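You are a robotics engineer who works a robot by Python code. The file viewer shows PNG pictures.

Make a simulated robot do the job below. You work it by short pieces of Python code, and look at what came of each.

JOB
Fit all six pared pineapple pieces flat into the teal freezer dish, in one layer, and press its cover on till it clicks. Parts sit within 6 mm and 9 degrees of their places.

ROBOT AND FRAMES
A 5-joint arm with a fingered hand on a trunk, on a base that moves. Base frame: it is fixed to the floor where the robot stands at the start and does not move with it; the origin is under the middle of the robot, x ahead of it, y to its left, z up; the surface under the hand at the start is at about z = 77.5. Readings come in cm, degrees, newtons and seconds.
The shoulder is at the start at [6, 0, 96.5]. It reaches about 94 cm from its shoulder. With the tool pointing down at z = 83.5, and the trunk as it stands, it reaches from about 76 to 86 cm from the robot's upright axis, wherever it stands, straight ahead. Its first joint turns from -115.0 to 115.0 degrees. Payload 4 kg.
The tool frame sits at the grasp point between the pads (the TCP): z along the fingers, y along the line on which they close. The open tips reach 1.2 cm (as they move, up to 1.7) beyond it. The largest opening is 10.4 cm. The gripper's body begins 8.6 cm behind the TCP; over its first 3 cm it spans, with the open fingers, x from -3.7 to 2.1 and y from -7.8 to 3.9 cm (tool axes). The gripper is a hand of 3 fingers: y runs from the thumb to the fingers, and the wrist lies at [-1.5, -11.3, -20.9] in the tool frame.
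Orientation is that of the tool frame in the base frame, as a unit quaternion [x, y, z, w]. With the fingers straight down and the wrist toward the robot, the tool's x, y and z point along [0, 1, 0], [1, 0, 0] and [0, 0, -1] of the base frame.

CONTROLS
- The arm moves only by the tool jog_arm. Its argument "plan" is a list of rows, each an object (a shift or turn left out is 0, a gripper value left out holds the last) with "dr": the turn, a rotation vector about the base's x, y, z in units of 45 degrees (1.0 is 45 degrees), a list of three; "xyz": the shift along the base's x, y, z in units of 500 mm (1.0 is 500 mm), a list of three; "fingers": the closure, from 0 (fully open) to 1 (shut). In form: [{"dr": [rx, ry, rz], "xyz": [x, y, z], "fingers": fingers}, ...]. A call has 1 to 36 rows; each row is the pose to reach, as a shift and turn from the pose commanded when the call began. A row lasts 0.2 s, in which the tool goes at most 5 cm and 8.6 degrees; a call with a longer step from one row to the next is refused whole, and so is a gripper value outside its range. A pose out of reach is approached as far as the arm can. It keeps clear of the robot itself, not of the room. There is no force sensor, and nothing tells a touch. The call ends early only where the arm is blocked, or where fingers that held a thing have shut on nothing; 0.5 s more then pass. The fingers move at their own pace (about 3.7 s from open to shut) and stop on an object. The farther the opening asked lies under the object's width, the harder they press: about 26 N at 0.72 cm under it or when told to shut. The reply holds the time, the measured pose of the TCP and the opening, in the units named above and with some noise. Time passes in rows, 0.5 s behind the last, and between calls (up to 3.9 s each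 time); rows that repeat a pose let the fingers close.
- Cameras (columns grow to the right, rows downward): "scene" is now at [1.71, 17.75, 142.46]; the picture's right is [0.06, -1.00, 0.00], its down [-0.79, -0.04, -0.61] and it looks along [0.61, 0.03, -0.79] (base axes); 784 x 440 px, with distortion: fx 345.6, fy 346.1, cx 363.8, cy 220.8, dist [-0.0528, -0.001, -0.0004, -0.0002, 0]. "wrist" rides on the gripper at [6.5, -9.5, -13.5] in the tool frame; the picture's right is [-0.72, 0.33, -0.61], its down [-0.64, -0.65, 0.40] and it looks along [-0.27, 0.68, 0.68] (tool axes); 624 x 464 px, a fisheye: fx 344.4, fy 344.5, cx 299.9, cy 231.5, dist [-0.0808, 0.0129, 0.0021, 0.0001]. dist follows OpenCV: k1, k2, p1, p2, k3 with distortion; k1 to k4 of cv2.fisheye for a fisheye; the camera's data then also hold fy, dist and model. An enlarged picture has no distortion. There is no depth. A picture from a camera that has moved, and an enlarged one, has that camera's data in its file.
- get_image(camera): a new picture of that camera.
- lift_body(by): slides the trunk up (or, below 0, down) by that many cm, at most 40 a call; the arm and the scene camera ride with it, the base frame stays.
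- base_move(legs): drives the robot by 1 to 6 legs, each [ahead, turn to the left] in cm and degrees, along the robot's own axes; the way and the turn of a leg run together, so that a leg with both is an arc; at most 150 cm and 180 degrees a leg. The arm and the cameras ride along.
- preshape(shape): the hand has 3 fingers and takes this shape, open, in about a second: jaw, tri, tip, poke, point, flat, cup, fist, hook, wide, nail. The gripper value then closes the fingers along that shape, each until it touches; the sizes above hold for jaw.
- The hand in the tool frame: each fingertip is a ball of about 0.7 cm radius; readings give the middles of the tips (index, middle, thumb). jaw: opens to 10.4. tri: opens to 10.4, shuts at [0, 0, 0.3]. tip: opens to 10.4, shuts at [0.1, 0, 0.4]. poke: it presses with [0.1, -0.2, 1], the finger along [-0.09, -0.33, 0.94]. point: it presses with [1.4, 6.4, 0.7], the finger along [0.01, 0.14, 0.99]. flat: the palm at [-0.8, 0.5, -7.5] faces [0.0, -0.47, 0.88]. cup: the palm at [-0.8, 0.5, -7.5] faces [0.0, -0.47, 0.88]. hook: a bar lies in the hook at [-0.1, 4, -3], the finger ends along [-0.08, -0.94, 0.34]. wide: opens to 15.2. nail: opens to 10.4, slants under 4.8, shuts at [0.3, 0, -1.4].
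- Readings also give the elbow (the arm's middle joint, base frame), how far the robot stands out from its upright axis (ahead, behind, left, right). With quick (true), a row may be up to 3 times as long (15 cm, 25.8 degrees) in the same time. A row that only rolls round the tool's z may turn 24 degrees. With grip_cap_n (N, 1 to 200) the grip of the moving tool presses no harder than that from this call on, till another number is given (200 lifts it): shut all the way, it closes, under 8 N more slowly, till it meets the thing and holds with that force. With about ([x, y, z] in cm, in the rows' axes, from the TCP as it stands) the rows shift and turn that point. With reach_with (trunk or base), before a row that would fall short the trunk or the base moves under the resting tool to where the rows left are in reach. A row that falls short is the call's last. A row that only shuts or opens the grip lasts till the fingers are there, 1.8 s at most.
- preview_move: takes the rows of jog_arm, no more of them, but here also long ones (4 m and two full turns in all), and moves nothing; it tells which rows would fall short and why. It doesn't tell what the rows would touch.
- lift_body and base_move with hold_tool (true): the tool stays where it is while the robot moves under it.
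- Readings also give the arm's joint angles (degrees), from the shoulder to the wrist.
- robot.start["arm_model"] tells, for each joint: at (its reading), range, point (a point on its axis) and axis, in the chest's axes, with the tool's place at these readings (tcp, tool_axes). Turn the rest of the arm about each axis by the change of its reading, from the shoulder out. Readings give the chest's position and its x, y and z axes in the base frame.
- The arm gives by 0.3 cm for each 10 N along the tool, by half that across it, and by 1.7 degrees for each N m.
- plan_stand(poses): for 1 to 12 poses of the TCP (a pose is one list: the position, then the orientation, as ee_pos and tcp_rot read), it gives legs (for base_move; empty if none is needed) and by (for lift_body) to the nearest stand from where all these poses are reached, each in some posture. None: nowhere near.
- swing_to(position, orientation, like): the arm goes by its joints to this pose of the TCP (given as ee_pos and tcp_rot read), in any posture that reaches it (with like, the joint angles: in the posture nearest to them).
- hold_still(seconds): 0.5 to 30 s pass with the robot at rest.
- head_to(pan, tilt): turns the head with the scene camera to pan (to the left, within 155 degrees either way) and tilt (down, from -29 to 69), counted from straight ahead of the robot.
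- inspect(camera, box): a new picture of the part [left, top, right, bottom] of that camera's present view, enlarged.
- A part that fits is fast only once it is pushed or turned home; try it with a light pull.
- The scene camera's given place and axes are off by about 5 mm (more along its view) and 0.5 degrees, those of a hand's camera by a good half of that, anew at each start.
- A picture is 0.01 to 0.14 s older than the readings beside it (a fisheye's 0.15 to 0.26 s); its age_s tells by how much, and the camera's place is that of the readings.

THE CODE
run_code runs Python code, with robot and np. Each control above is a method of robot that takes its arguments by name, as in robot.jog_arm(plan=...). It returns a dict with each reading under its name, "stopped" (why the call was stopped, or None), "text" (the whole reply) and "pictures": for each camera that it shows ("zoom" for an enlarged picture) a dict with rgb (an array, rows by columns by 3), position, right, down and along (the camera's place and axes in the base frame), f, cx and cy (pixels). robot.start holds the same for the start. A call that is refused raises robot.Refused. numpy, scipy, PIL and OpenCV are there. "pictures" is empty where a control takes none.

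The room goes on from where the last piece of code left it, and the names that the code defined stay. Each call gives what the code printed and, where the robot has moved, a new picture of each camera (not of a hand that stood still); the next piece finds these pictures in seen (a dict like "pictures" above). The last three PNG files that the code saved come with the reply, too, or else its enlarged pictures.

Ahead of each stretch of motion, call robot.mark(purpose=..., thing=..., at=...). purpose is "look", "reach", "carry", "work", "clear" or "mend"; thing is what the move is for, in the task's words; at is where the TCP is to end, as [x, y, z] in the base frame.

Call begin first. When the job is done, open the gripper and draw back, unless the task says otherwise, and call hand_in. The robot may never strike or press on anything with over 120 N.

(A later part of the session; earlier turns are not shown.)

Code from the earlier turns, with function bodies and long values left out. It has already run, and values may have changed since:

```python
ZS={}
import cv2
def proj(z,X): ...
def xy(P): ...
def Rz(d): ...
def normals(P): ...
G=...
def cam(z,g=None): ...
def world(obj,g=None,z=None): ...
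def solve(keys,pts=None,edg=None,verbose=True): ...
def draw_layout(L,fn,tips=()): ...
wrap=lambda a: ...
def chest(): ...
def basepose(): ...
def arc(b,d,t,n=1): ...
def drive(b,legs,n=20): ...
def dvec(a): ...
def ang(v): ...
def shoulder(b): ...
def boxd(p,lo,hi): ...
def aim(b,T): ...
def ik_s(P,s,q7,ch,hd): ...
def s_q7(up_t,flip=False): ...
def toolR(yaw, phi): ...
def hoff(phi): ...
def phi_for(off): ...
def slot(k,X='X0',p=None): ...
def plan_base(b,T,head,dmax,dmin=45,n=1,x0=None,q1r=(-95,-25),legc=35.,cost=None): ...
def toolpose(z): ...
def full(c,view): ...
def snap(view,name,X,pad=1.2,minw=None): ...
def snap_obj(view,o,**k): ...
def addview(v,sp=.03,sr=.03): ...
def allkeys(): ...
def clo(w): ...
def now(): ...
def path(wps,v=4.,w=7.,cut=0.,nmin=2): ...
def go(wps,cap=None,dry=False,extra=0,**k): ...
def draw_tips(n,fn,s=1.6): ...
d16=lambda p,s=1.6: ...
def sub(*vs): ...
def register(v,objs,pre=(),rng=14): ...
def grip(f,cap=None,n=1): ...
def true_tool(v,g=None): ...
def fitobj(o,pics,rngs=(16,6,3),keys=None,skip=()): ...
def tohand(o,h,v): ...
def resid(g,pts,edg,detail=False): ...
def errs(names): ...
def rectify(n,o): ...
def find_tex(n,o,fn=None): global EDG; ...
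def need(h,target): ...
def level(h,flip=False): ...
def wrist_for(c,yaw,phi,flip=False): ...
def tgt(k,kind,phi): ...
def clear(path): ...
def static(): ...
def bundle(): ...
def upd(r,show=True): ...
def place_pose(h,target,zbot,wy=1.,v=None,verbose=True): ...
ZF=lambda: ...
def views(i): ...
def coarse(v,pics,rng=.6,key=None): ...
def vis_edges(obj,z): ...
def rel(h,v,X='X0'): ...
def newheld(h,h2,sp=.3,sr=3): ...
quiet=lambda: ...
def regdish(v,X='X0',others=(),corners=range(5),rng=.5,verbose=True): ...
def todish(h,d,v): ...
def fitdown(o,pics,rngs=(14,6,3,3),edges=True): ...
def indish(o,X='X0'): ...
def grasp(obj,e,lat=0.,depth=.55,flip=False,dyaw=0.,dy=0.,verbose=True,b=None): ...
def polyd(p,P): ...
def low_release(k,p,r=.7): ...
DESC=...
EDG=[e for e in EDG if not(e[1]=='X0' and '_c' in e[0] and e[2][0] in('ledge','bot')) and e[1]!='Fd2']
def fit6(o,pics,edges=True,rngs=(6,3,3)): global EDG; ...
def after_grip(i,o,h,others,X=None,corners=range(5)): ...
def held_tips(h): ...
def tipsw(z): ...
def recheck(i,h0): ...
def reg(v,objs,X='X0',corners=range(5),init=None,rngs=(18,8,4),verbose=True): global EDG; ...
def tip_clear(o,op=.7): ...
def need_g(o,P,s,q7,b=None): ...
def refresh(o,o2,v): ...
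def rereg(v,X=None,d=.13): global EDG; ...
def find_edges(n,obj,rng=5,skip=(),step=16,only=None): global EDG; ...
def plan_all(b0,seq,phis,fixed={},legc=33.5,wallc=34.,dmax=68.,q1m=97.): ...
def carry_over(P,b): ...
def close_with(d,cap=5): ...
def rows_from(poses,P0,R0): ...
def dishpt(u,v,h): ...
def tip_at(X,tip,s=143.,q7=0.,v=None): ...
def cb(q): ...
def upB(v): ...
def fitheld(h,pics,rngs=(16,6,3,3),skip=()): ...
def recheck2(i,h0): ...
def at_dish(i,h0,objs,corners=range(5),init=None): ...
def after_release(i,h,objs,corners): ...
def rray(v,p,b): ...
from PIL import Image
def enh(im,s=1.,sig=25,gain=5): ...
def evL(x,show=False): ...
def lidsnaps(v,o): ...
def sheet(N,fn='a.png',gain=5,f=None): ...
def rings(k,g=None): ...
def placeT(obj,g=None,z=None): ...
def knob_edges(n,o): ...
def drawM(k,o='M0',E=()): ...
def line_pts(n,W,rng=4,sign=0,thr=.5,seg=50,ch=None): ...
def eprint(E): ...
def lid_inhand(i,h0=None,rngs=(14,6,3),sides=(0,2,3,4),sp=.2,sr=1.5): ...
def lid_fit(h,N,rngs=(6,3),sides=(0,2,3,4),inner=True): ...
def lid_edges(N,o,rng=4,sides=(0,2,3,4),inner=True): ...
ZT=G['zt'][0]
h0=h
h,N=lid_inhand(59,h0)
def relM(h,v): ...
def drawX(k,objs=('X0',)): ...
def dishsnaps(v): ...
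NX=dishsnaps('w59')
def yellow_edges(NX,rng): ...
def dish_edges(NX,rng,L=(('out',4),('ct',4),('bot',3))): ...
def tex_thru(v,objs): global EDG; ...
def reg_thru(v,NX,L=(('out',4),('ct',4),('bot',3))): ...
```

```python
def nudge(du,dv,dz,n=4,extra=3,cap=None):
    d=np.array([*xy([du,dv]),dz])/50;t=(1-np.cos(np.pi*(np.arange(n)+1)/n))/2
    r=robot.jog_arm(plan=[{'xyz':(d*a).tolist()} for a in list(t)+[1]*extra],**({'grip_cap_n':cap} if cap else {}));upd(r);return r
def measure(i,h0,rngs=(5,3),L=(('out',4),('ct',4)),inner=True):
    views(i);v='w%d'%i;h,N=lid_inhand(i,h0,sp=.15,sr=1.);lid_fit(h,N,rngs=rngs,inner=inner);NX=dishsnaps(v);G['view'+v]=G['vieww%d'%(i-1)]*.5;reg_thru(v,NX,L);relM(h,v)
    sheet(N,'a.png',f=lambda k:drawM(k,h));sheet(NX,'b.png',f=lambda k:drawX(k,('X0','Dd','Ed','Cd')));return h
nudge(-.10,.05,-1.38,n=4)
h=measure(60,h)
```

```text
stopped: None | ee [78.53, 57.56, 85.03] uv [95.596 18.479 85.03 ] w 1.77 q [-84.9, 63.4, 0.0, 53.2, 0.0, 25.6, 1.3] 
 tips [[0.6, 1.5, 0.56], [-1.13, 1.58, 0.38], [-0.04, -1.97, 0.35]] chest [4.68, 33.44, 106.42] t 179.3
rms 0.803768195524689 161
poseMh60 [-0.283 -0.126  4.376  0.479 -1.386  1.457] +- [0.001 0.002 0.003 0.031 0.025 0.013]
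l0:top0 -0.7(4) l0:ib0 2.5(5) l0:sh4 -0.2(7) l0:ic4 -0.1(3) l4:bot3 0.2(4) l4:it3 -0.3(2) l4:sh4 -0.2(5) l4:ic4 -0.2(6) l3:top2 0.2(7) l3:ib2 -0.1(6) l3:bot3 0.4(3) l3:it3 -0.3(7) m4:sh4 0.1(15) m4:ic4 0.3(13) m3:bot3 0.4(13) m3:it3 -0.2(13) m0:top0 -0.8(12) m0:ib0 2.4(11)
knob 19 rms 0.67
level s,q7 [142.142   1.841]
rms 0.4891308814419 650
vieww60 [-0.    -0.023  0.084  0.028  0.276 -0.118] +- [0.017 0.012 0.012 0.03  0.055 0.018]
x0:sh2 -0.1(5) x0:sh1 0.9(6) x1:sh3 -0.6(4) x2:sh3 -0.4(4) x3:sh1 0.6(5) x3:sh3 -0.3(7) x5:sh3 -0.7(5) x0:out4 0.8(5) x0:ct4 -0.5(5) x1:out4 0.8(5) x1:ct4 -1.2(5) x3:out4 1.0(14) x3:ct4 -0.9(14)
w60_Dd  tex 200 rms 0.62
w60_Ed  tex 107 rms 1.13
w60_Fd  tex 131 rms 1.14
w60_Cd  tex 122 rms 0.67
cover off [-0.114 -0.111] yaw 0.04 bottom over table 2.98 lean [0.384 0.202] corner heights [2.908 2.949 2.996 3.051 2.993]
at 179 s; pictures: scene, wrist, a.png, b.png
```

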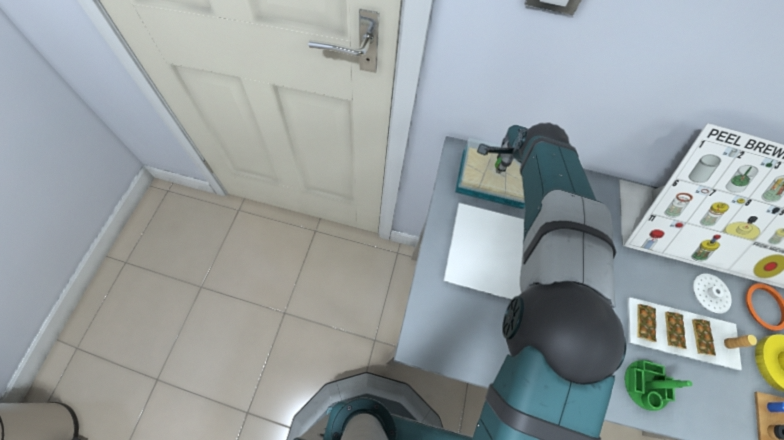

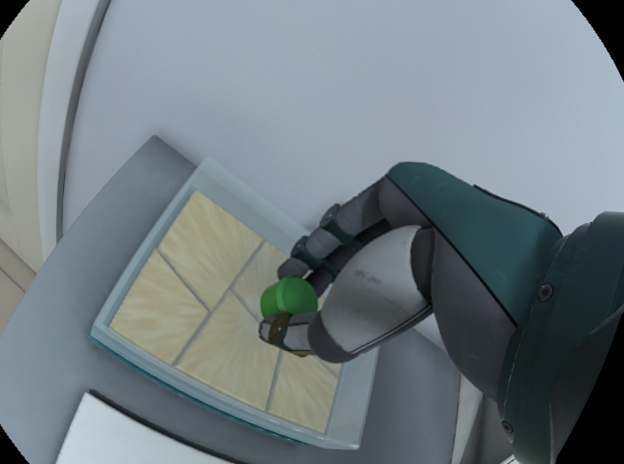

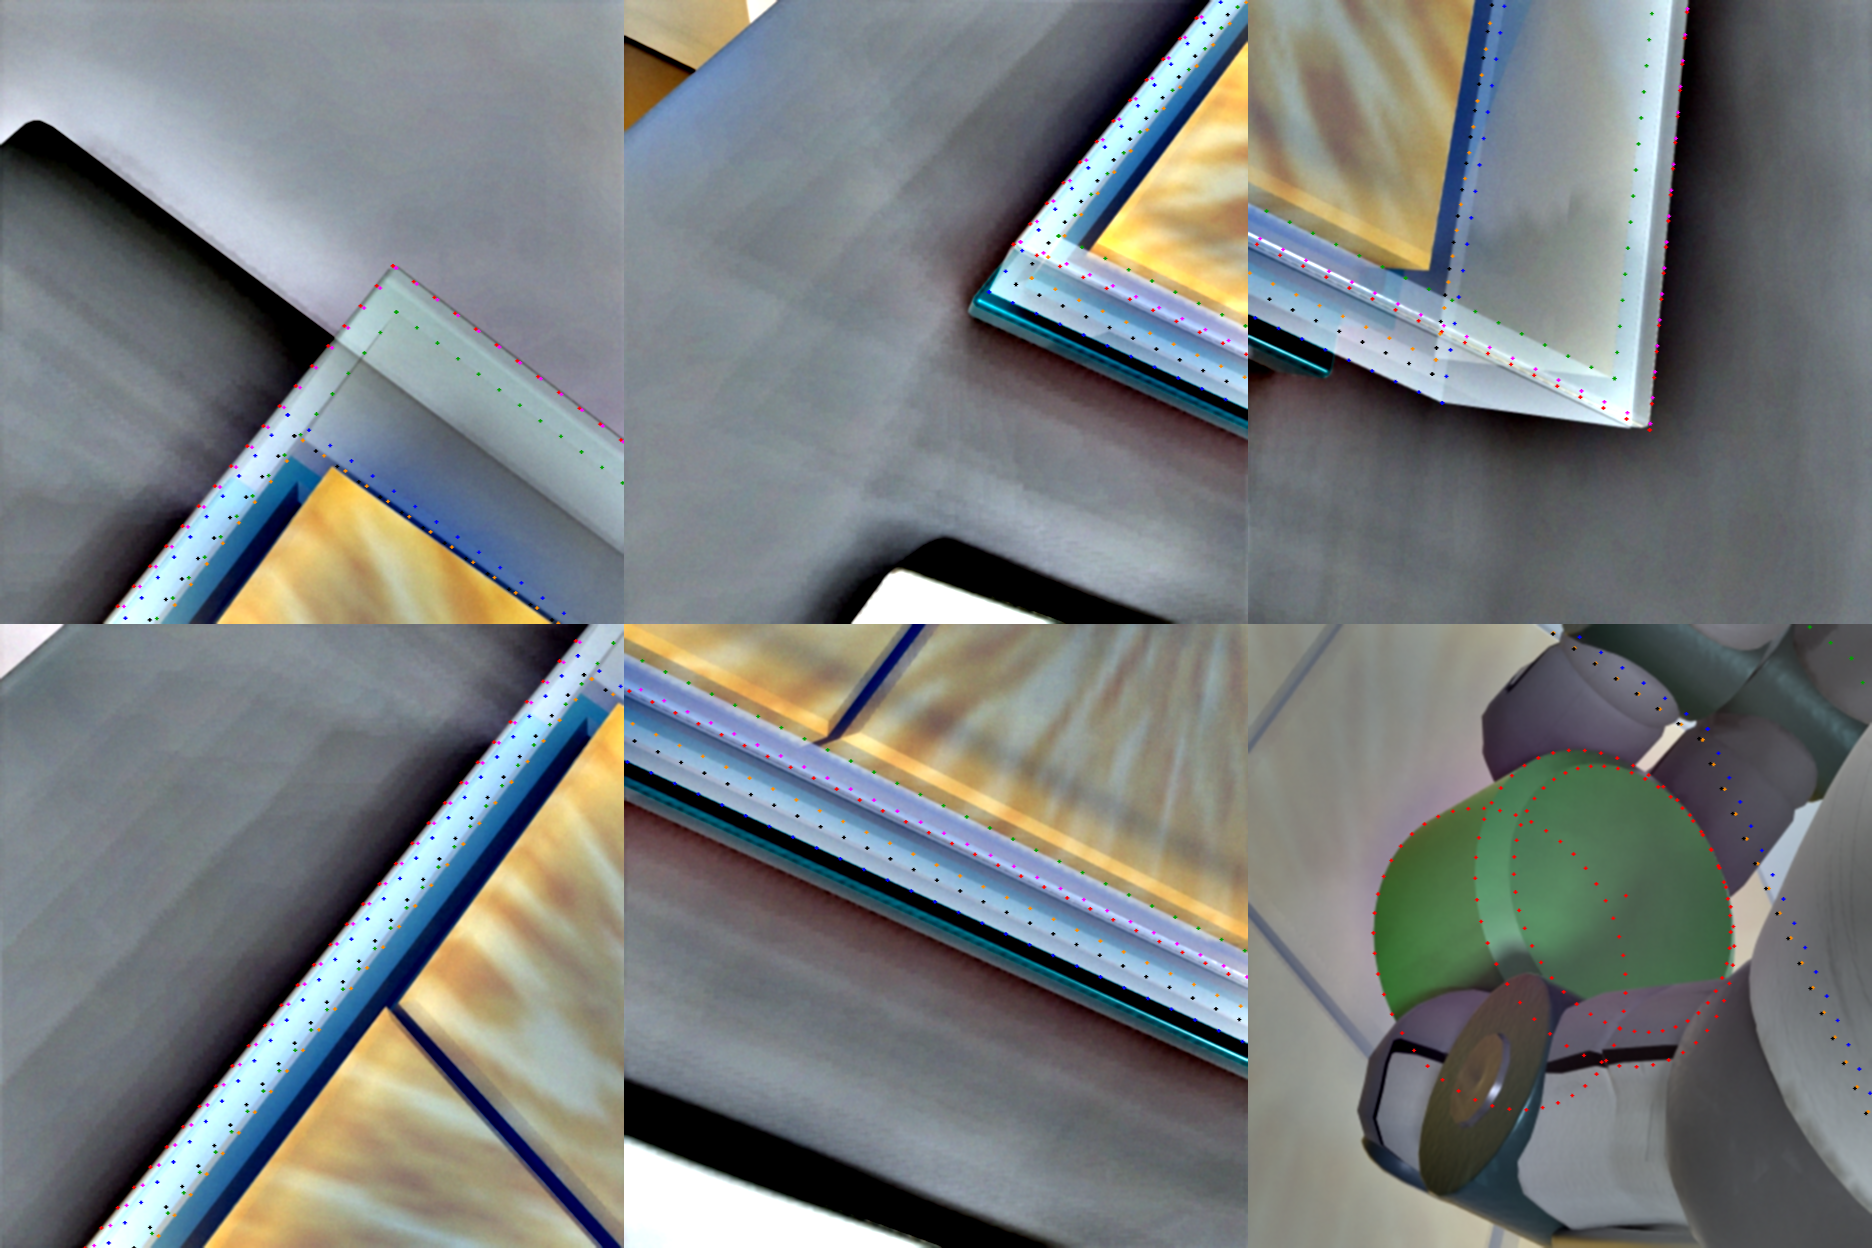

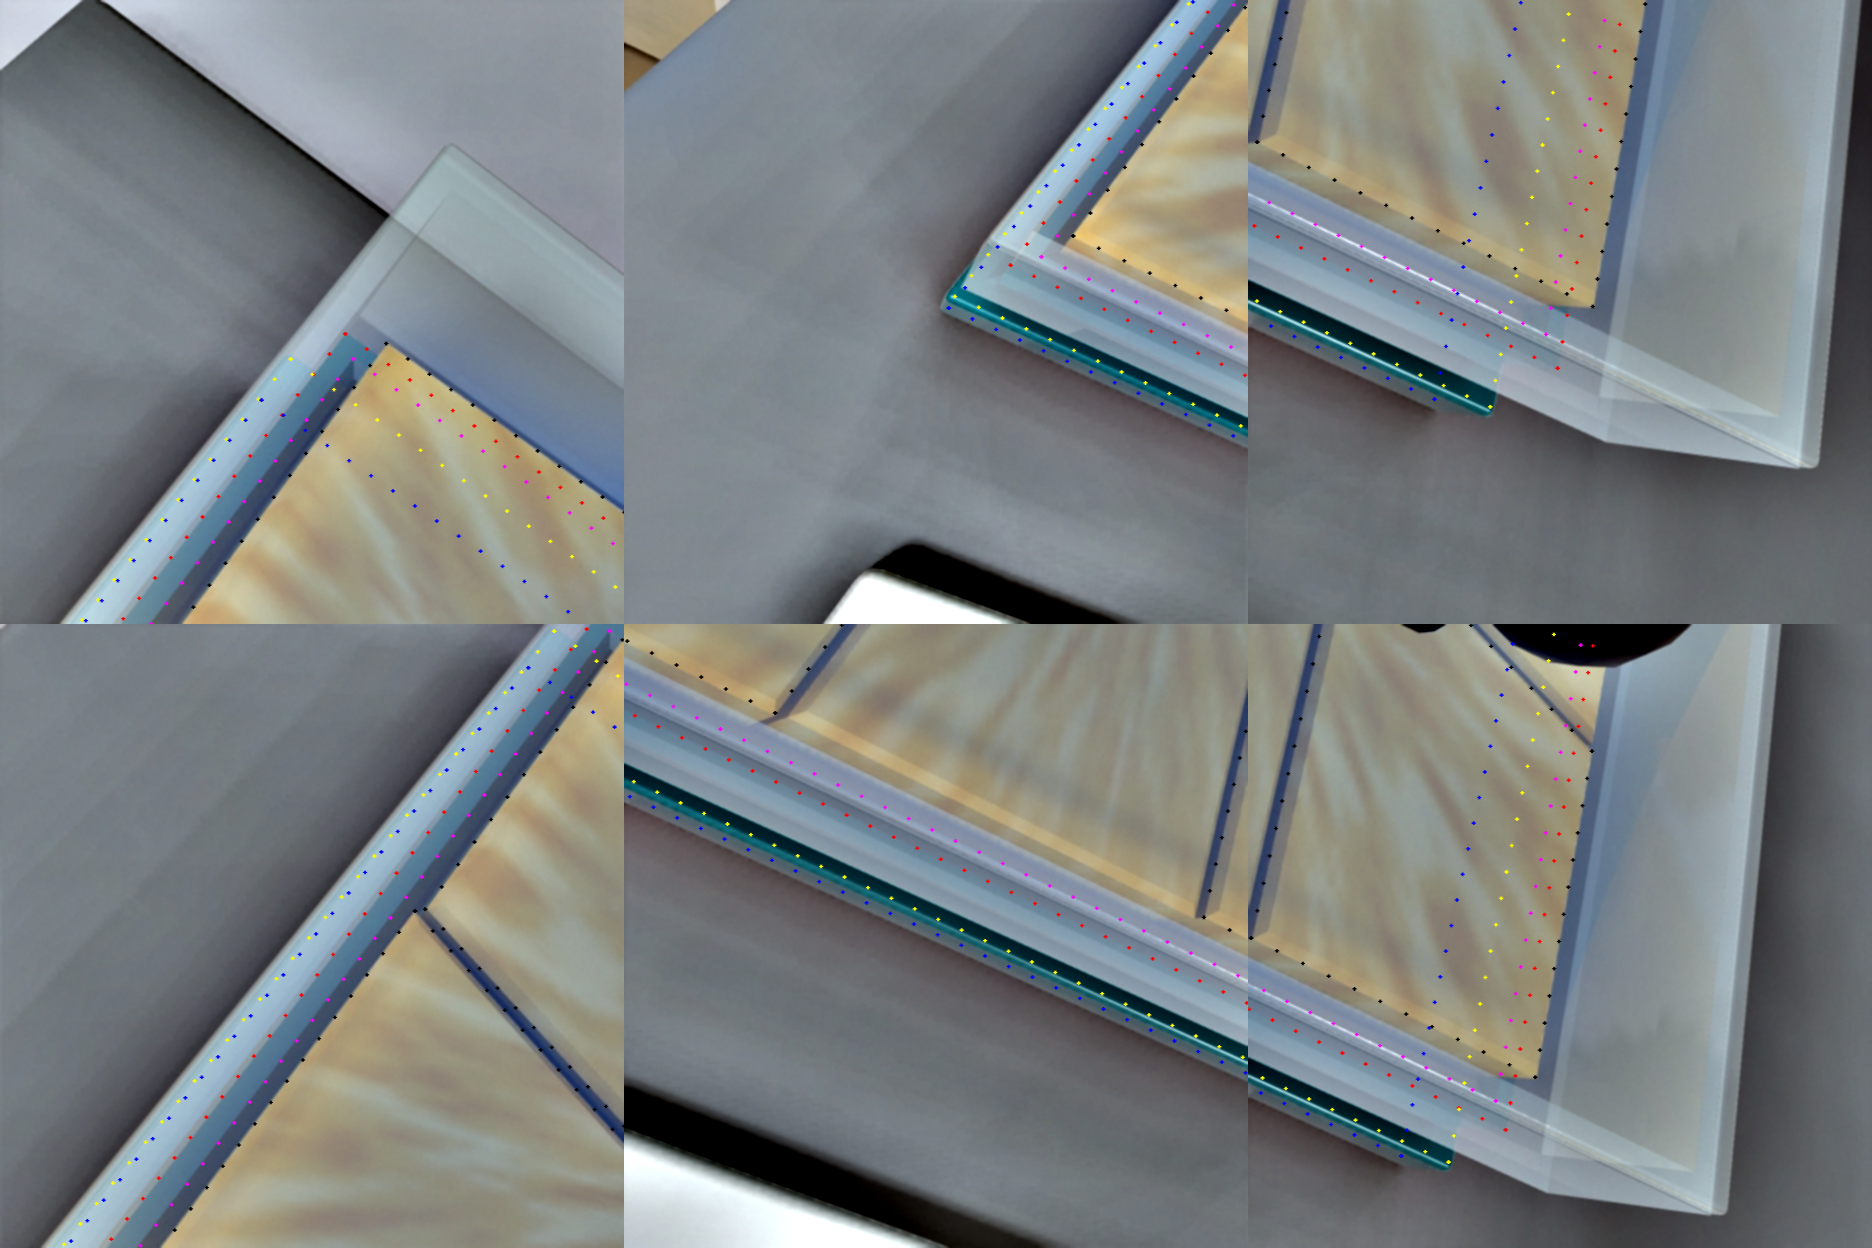

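```python
d=xy([.10,.13])
rows=[{'xyz':(np.array([*d,z])/50).tolist()} for z in (-.1,-.25,-.5,-.8,-1.1,-1.25,-1.25,-1.25)]
r=robot.jog_arm(plan=rows);upd(r)
h=measure(61,h)
```

```text
stopped: None | ee [78.61, 57.69, 83.72] uv [95.724 18.562 83.72 ] w 1.77 q [-85.0, 64.8, 0.0, 52.7, 0.0, 24.8, 1.4] 
 tips [[0.6, 1.5, 0.56], [-1.13, 1.58, 0.38], [-0.04, -1.97, 0.35]] chest [4.68, 33.44, 106.42] t 181.0
rms 0.36397804226488306 140
poseMh61 [-0.303 -0.117  4.375  0.329 -1.666  1.476] +- [0.001 0.002 0.003 0.033 0.029 0.013]
l0:top0 -0.1(4) l0:ib0 -0.6(1) l0:sh4 -0.2(7) l0:ic4 -0.2(3) l4:bot3 -0.3(4) l4:it3 -0.0(2) l4:sh4 -0.2(5) l4:ic4 -0.4(6) l3:top2 -0.0(7) l3:bot3 0.0(2) l3:it3 -0.1(7) m4:sh4 0.2(15) m4:ic4 0.1(13) m3:bot3 0.1(13) m3:it3 0.0(13) m0:top0 0.0(12)
knob 20 rms 0.66
level s,q7 [142.279   2.306]
rms 0.39674794261375806 656
vieww61 [-0.038 -0.003 -0.028  0.026  0.198 -0.09 ] +- [0.014 0.01  0.011 0.027 0.05  0.016]
x0:sh2 0.1(4) x0:sh1 1.5(5) x1:sh3 0.1(4) x2:sh3 -0.2(5) x3:sh1 1.0(5) x3:sh3 0.6(6) x5:sh3 0.1(5) x0:out4 0.2(5) x0:ct4 0.2(5) x1:out4 -0.6(5) x1:ct4 -0.6(5) x3:out4 -0.3(14) x3:ct4 -0.3(14)
w61_Dd  tex 196 rms 0.63
w61_Ed  tex 116 rms 0.86
w61_Fd  tex 132 rms 0.94
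w61_Cd  tex 124 rms 0.66
cover off [-0.046  0.025] yaw 0.09 bottom over table 1.69 lean [0.241 0.456] corner heights [1.594 1.687 1.745 1.78  1.647]
at 181 s; pictures: scene, wrist, a.png, b.png
```

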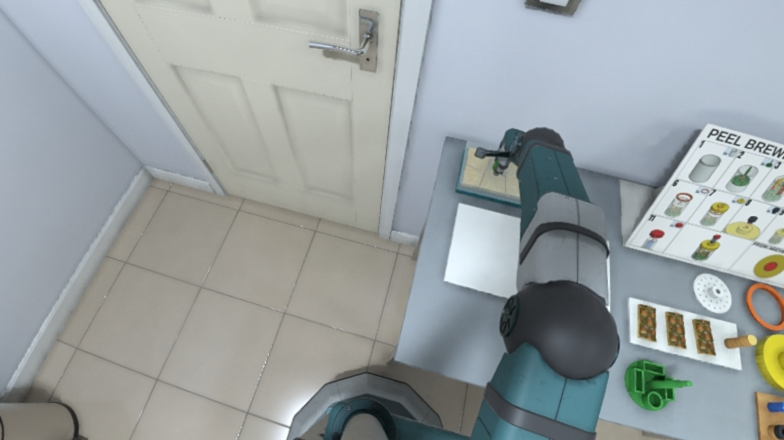

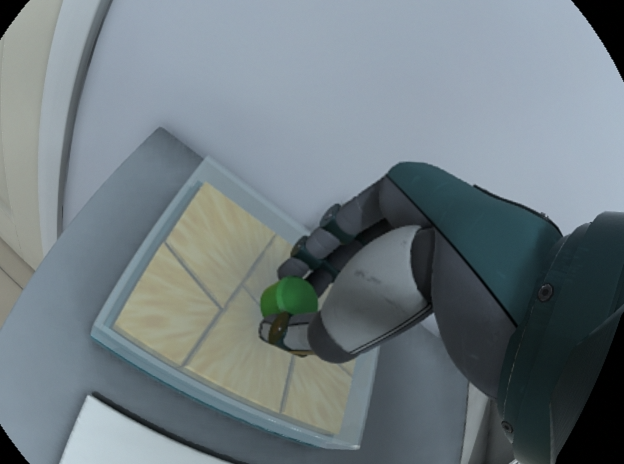

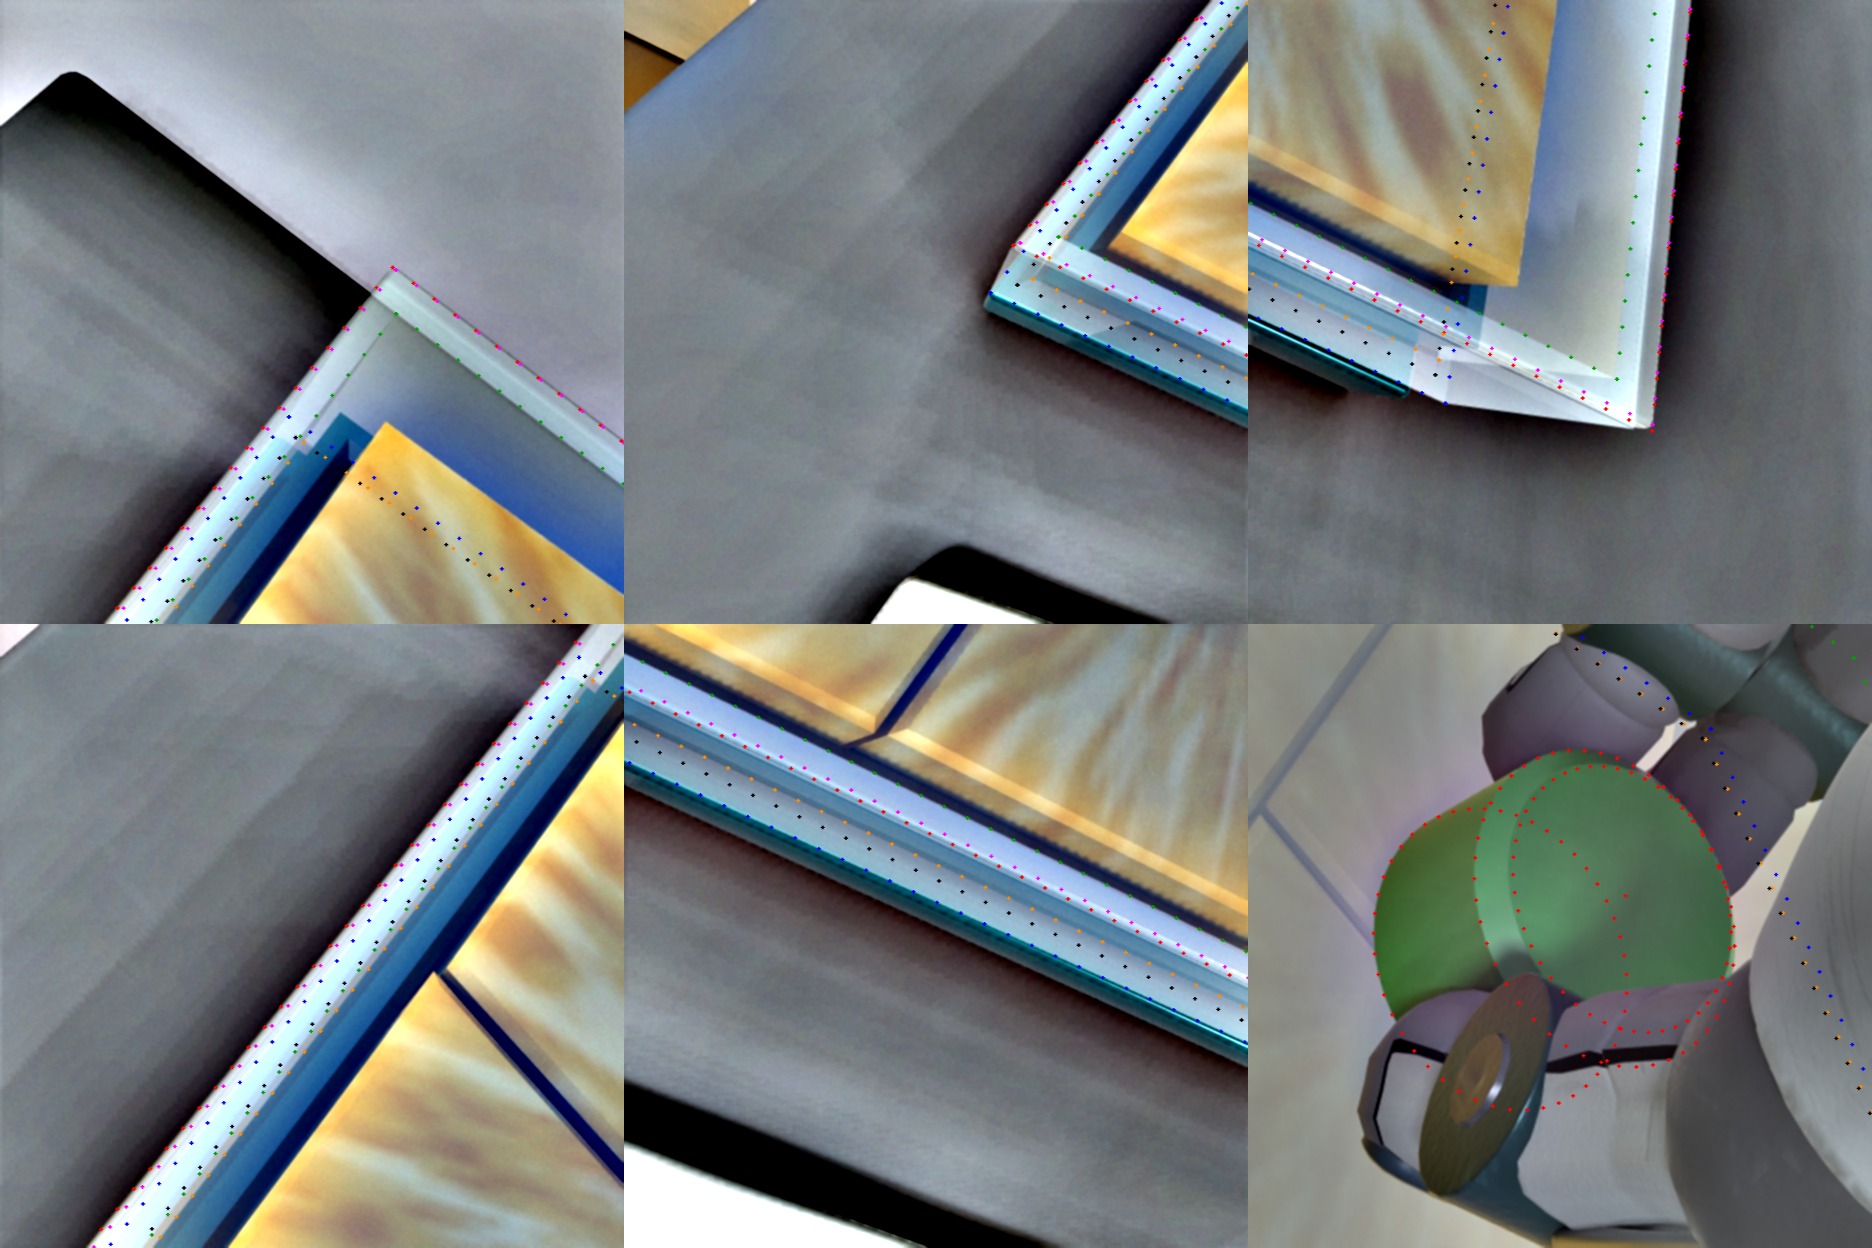

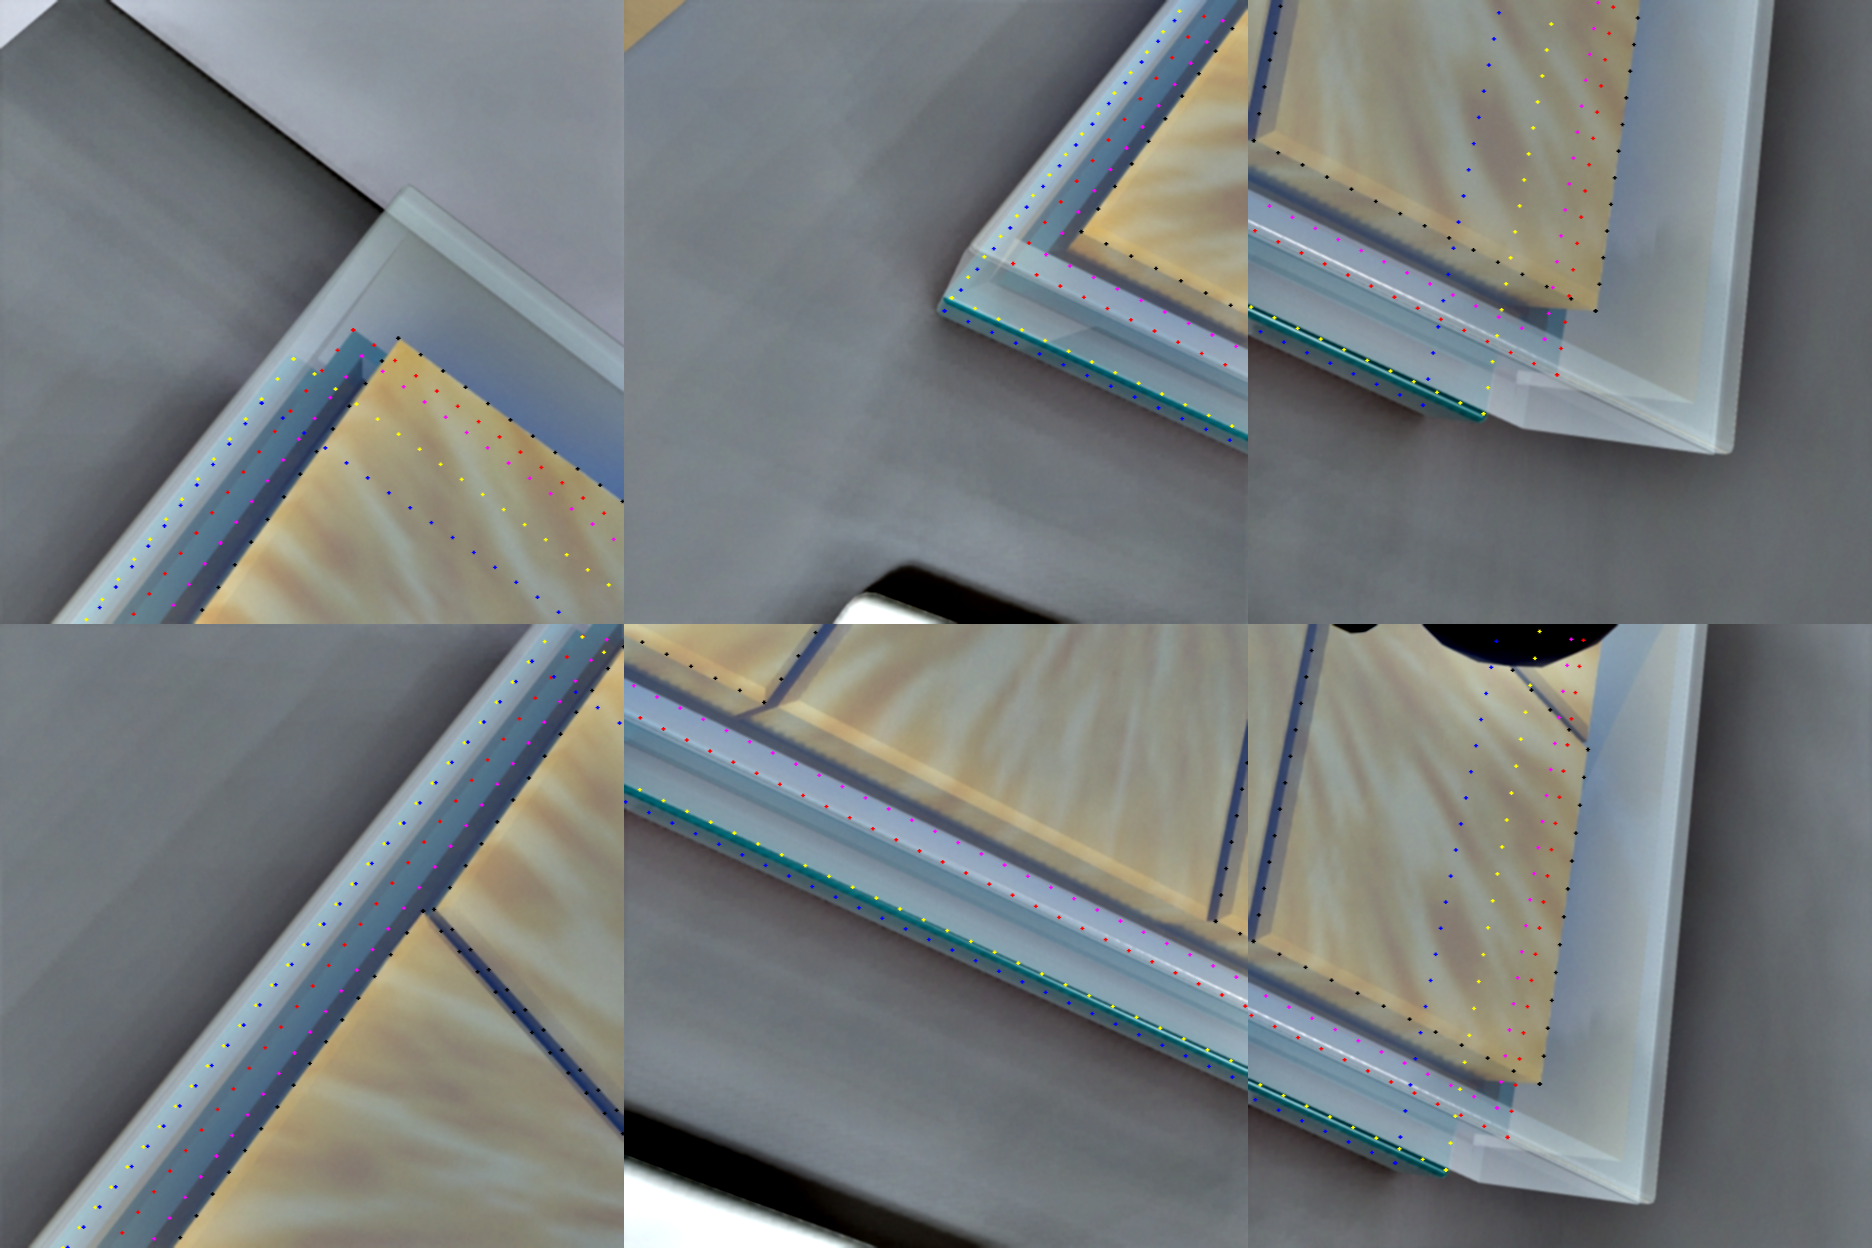

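```python
Pn=now()[0]
robot.mark(purpose='work',thing=DESC['L'],at=[round(Pn[0],1),round(Pn[1],1),83.0])
rows=[{'xyz':[0,0,z/50]} for z in (-.2,-.45,-.7,-.95,-1.2,-1.4,-1.5,-1.5)]
r=robot.jog_arm(plan=rows);upd(r);print(r['text'][:400])
h=measure(62,h,rngs=(10,5,3))
```

```text
stopped: None | ee [78.65, 57.74, 83.05] uv [95.782 18.59  83.05 ] w 1.77 q [-85.0, 65.7, 0.0, 52.3, 0.0, 24.2, 1.5] 
 tips [[0.5, 1.49, 0.38], [-1.13, 1.58, 0.38], [-0.04, -1.97, 0.35]] chest [4.62, 33.23, 106.52] t 182.7
clock: 182.7
ee_pos: [78.65, 57.74, 83.05]
tcp_rot: [0.572, 0.82, 0.011, -0.002]
width: 1.77
shape: jaw
fingertips: [[0.5, 1.49, 0.38], [-1.13, 1.58, 0.38], [-0.04, -1.97, 0.35]]
joint angles: [-85.0, 65.7, 0.0, 52.3, 0.0, 24.2, 1.5]
elbow: [37.39, 39.85, 117.01]
joints allow a turn about the tool's z of: [0.0, 0.0]
trunk travel left (down, up): [-57.7, 41.3]
robot x, y, heading: [4.66, 33.44, -63
rms 0.6946752878873251 138
poseMh62 [-0.316 -0.144  4.34   0.799 -1.032  1.128] +- [0.002 0.002 0.003 0.036 0.032 0.015]
l0:top0 0.4(4) l0:sh4 0.7(7) l0:ic4 -1.5(3) l4:bot3 0.6(4) l4:it3 -0.4(2) l4:sh4 -0.0(5) l4:ic4 -0.1(6) l3:top2 -0.5(7) l3:bot3 -1.7(3) l3:it3 -0.1(7) m4:sh4 0.3(15) m4:ic4 -1.2(13) m3:bot3 0.7(13) m3:it3 -0.3(13) m0:top0 0.0(12)
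knob 18 rms 0.49
level s,q7 [141.836   1.255]
rms 0.44433324202178076 632
vieww62 [ 0.028 -0.074 -0.032  0.107  0.24  -0.191] +- [0.013 0.01  0.011 0.026 0.049 0.016]
x0:sh2 -0.1(5) x0:sh1 1.5(5) x1:sh3 0.2(4) x2:sh3 -0.9(5) x3:sh1 1.2(5) x3:sh3 0.6(7) x5:sh3 -0.3(5) x0:out4 0.1(6) x0:ct4 0.0(5) x1:out4 -3.1(1) x1:ct4 -0.5(5) x3:out4 -0.2(14) x3:ct4 -0.2(14)
w62_Dd  tex 196 rms 0.65
w62_Ed  tex 116 rms 0.88
w62_Fd  tex 115 rms 1.13
w62_Cd  tex 118 rms 0.69
cover off [-0.003  0.002] yaw 0.34 bottom over table 1.13 lean [ 0.483 -0.253] corner heights [1.112 1.06  1.075 1.144 1.218]
at 183 s; pictures: scene, wrist, a.png, b.png
```

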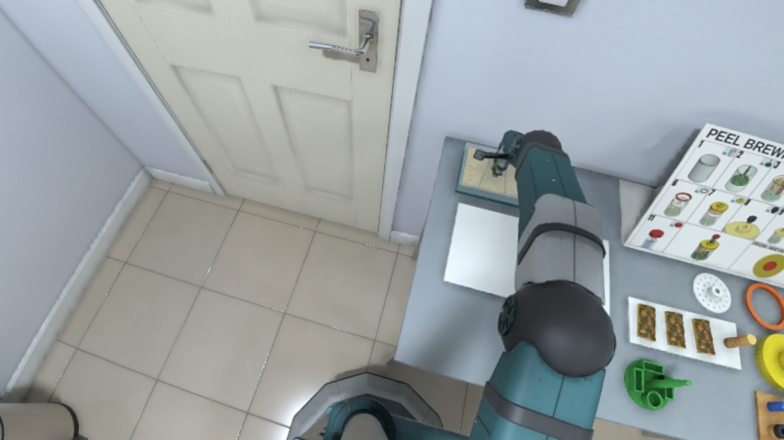

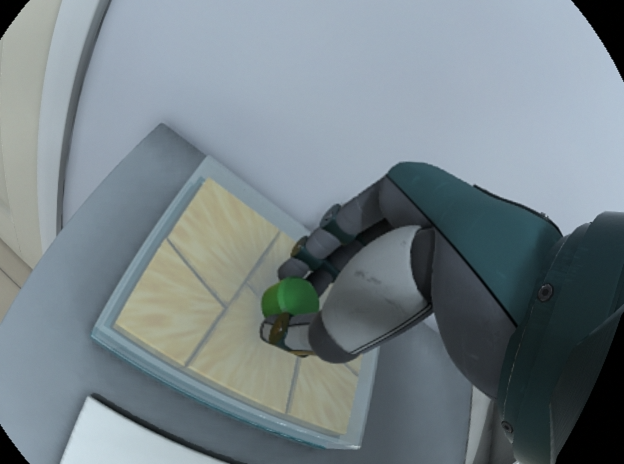

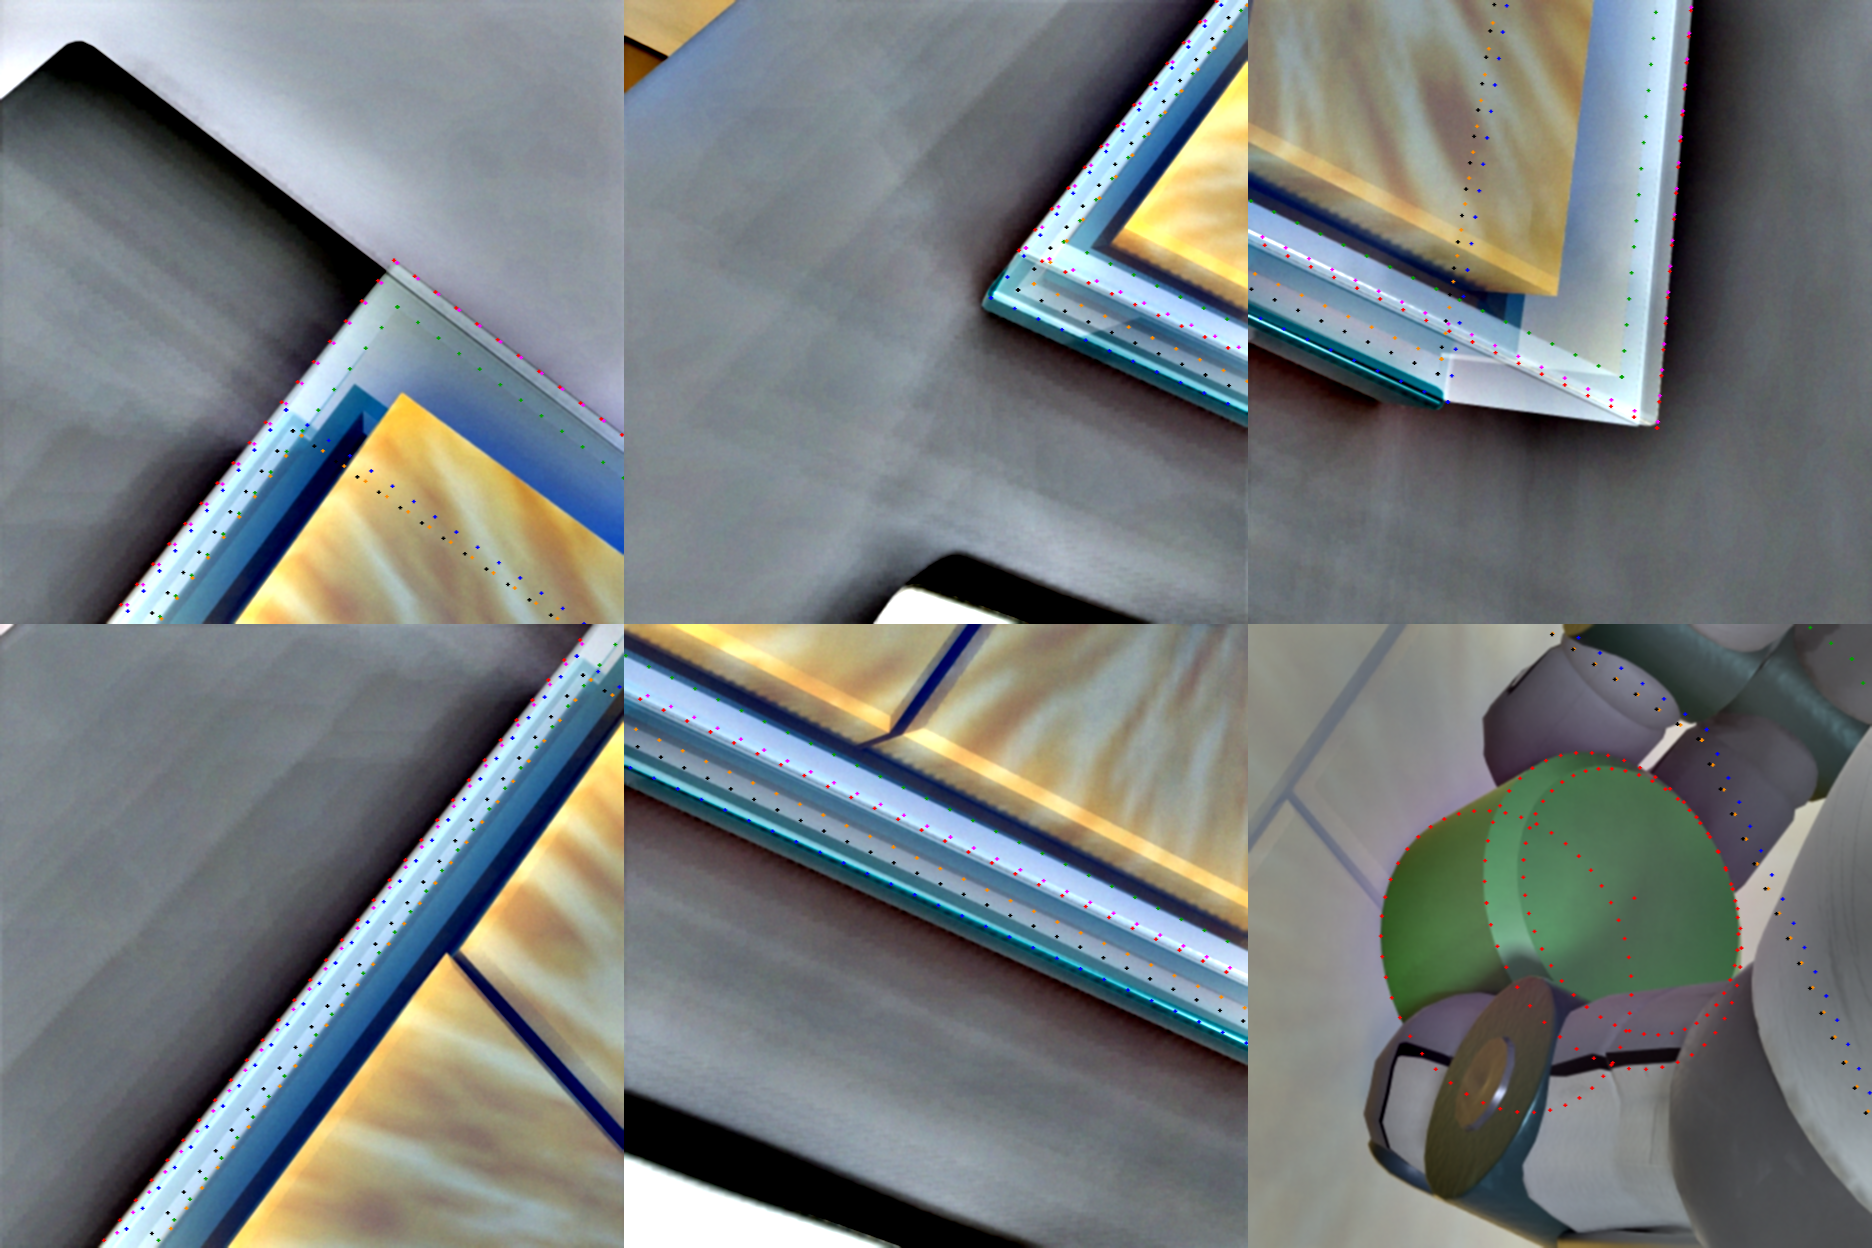

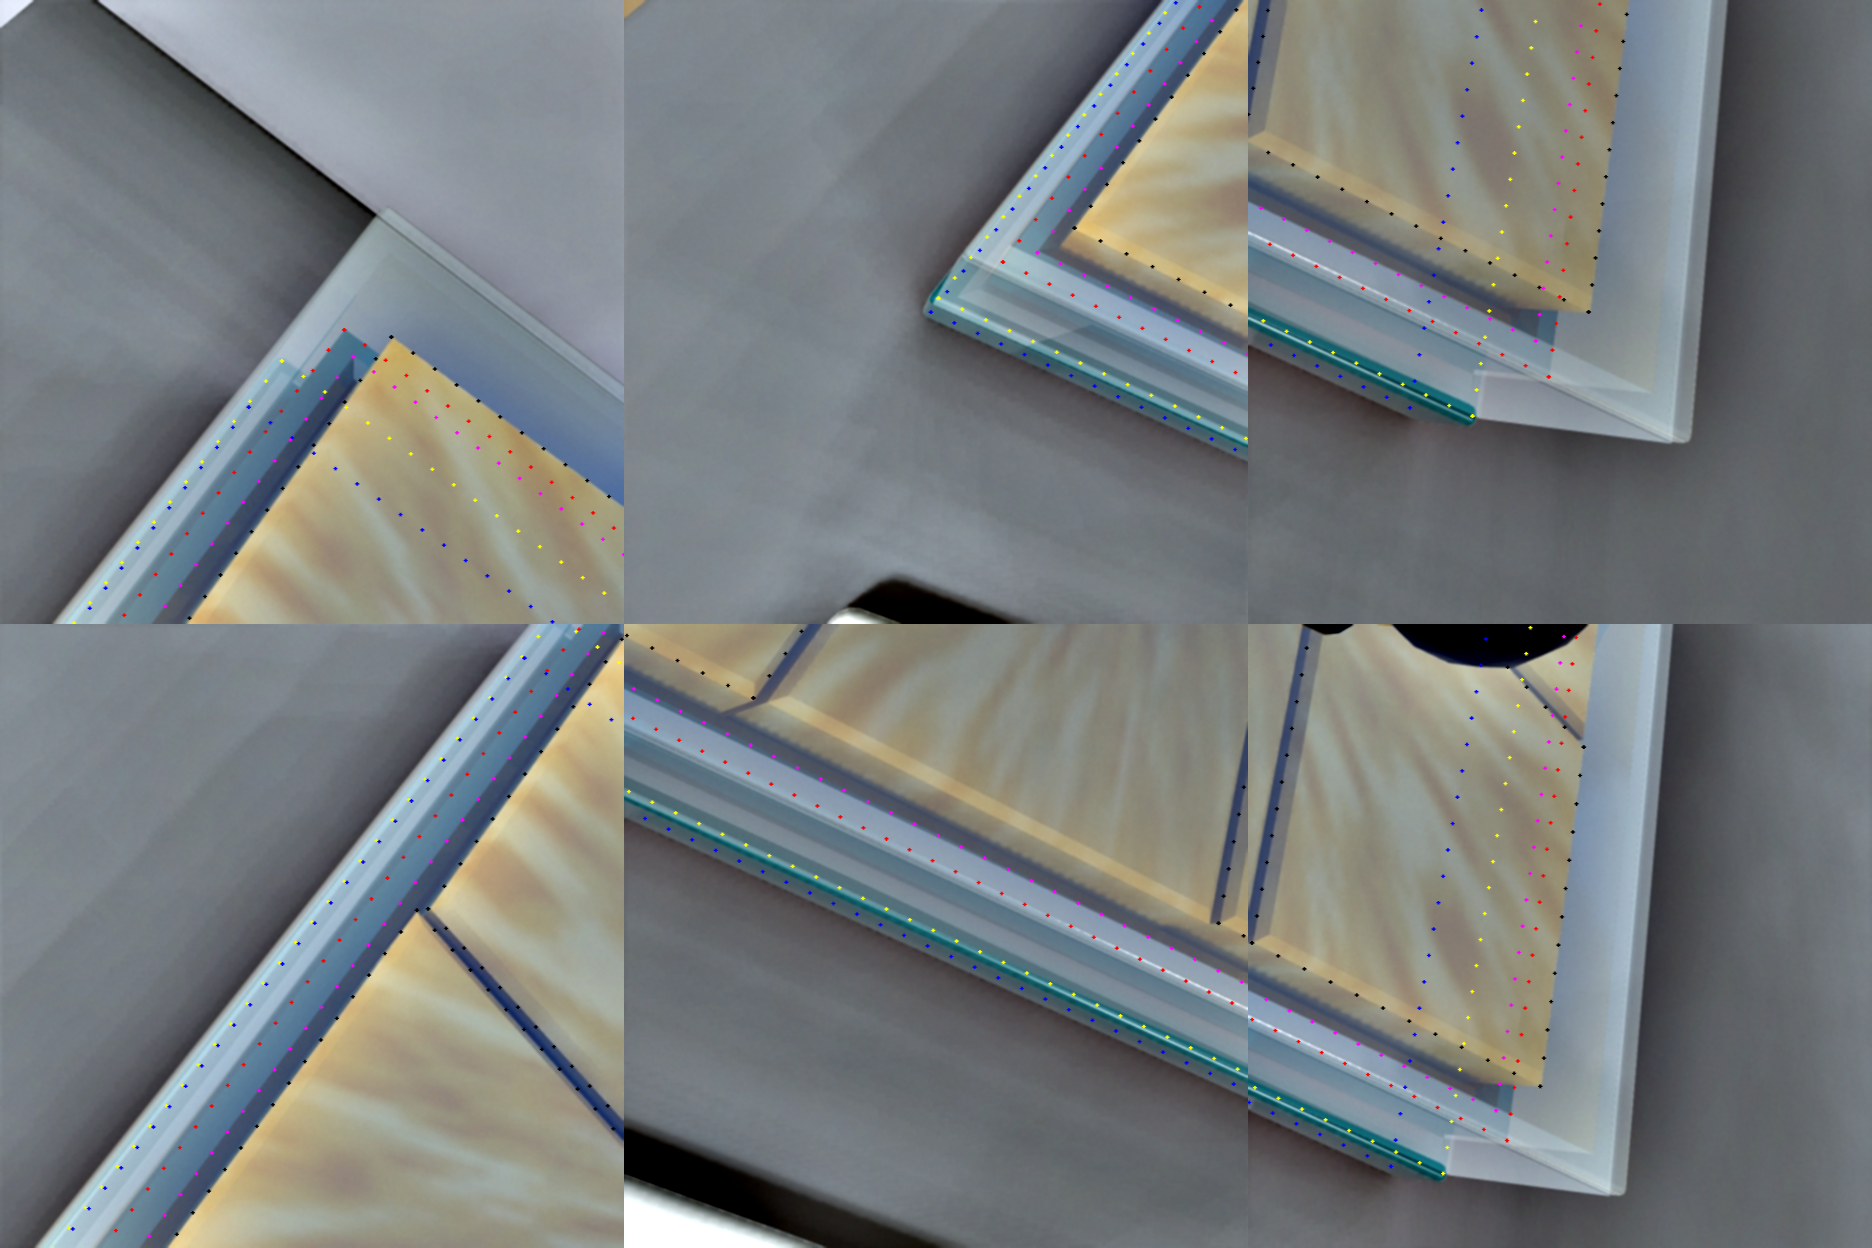

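```python
n=snap_obj('s62','X0',pad=1.2)
rows=[{'xyz':[0,0,z/50]} for z in (-.25,-.5,-.5,-.2,.3,.75,1.05,1.3,1.45,1.45,1.45)]
r=robot.jog_arm(plan=rows);upd(r)
def measure2(i,h0,rngs=(10,5,3)):
    views(i);v='w%d'%i;h,N=lid_inhand(i,h0,sp=.15,sr=1.);lid_fit(h,N,rngs=rngs);sheet(N,'a.png',f=lambda k:drawM(k,h));return h
h=measure2(63,h)
m=snap_obj('s63','X0',pad=1.2);Image.fromarray(np.vstack([ZS[n]['rgb'],ZS[m]['rgb']])).save('b.png')
relM(h,'w63')
```

```text
stopped: None | ee [78.59, 57.75, 83.66] uv [95.732 18.625 83.66 ] w 1.67 q [-85.0, 65.0, 0.0, 52.4, 0.0, 24.9, 1.4] 
 tips [[0.5, 1.49, 0.38], [-1.13, 1.58, 0.38], [-0.04, -1.97, 0.35]] chest [4.68, 33.37, 106.38] t 185.0
rms 0.477061414931513 140
poseMh63 [-0.289 -0.127  4.385  0.541 -1.155  1.428] +- [0.001 0.002 0.003 0.033 0.029 0.013]
l0:top0 0.1(4) l0:ib0 -0.4(1) l0:sh4 -0.0(7) l0:ic4 0.1(3) l4:bot3 -0.1(4) l4:it3 -0.0(2) l4:sh4 -0.3(5) l4:ic4 -0.4(6) l3:top2 0.2(7) l3:bot3 0.3(3) l3:it3 0.0(7) m4:sh4 -0.1(15) m4:ic4 0.1(13) m3:bot3 -0.1(12) m3:it3 -0.0(13) m0:top0 0.2(12)
knob 20 rms 2.79
level s,q7 [142.088   1.46 ]
cover off [0.095 0.139] yaw 0.26 bottom over table 1.68 lean [0.172 0.116] corner heights [1.649 1.672 1.696 1.72  1.687]
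at 185 s; pictures: scene, wrist, a.png, b.png
```

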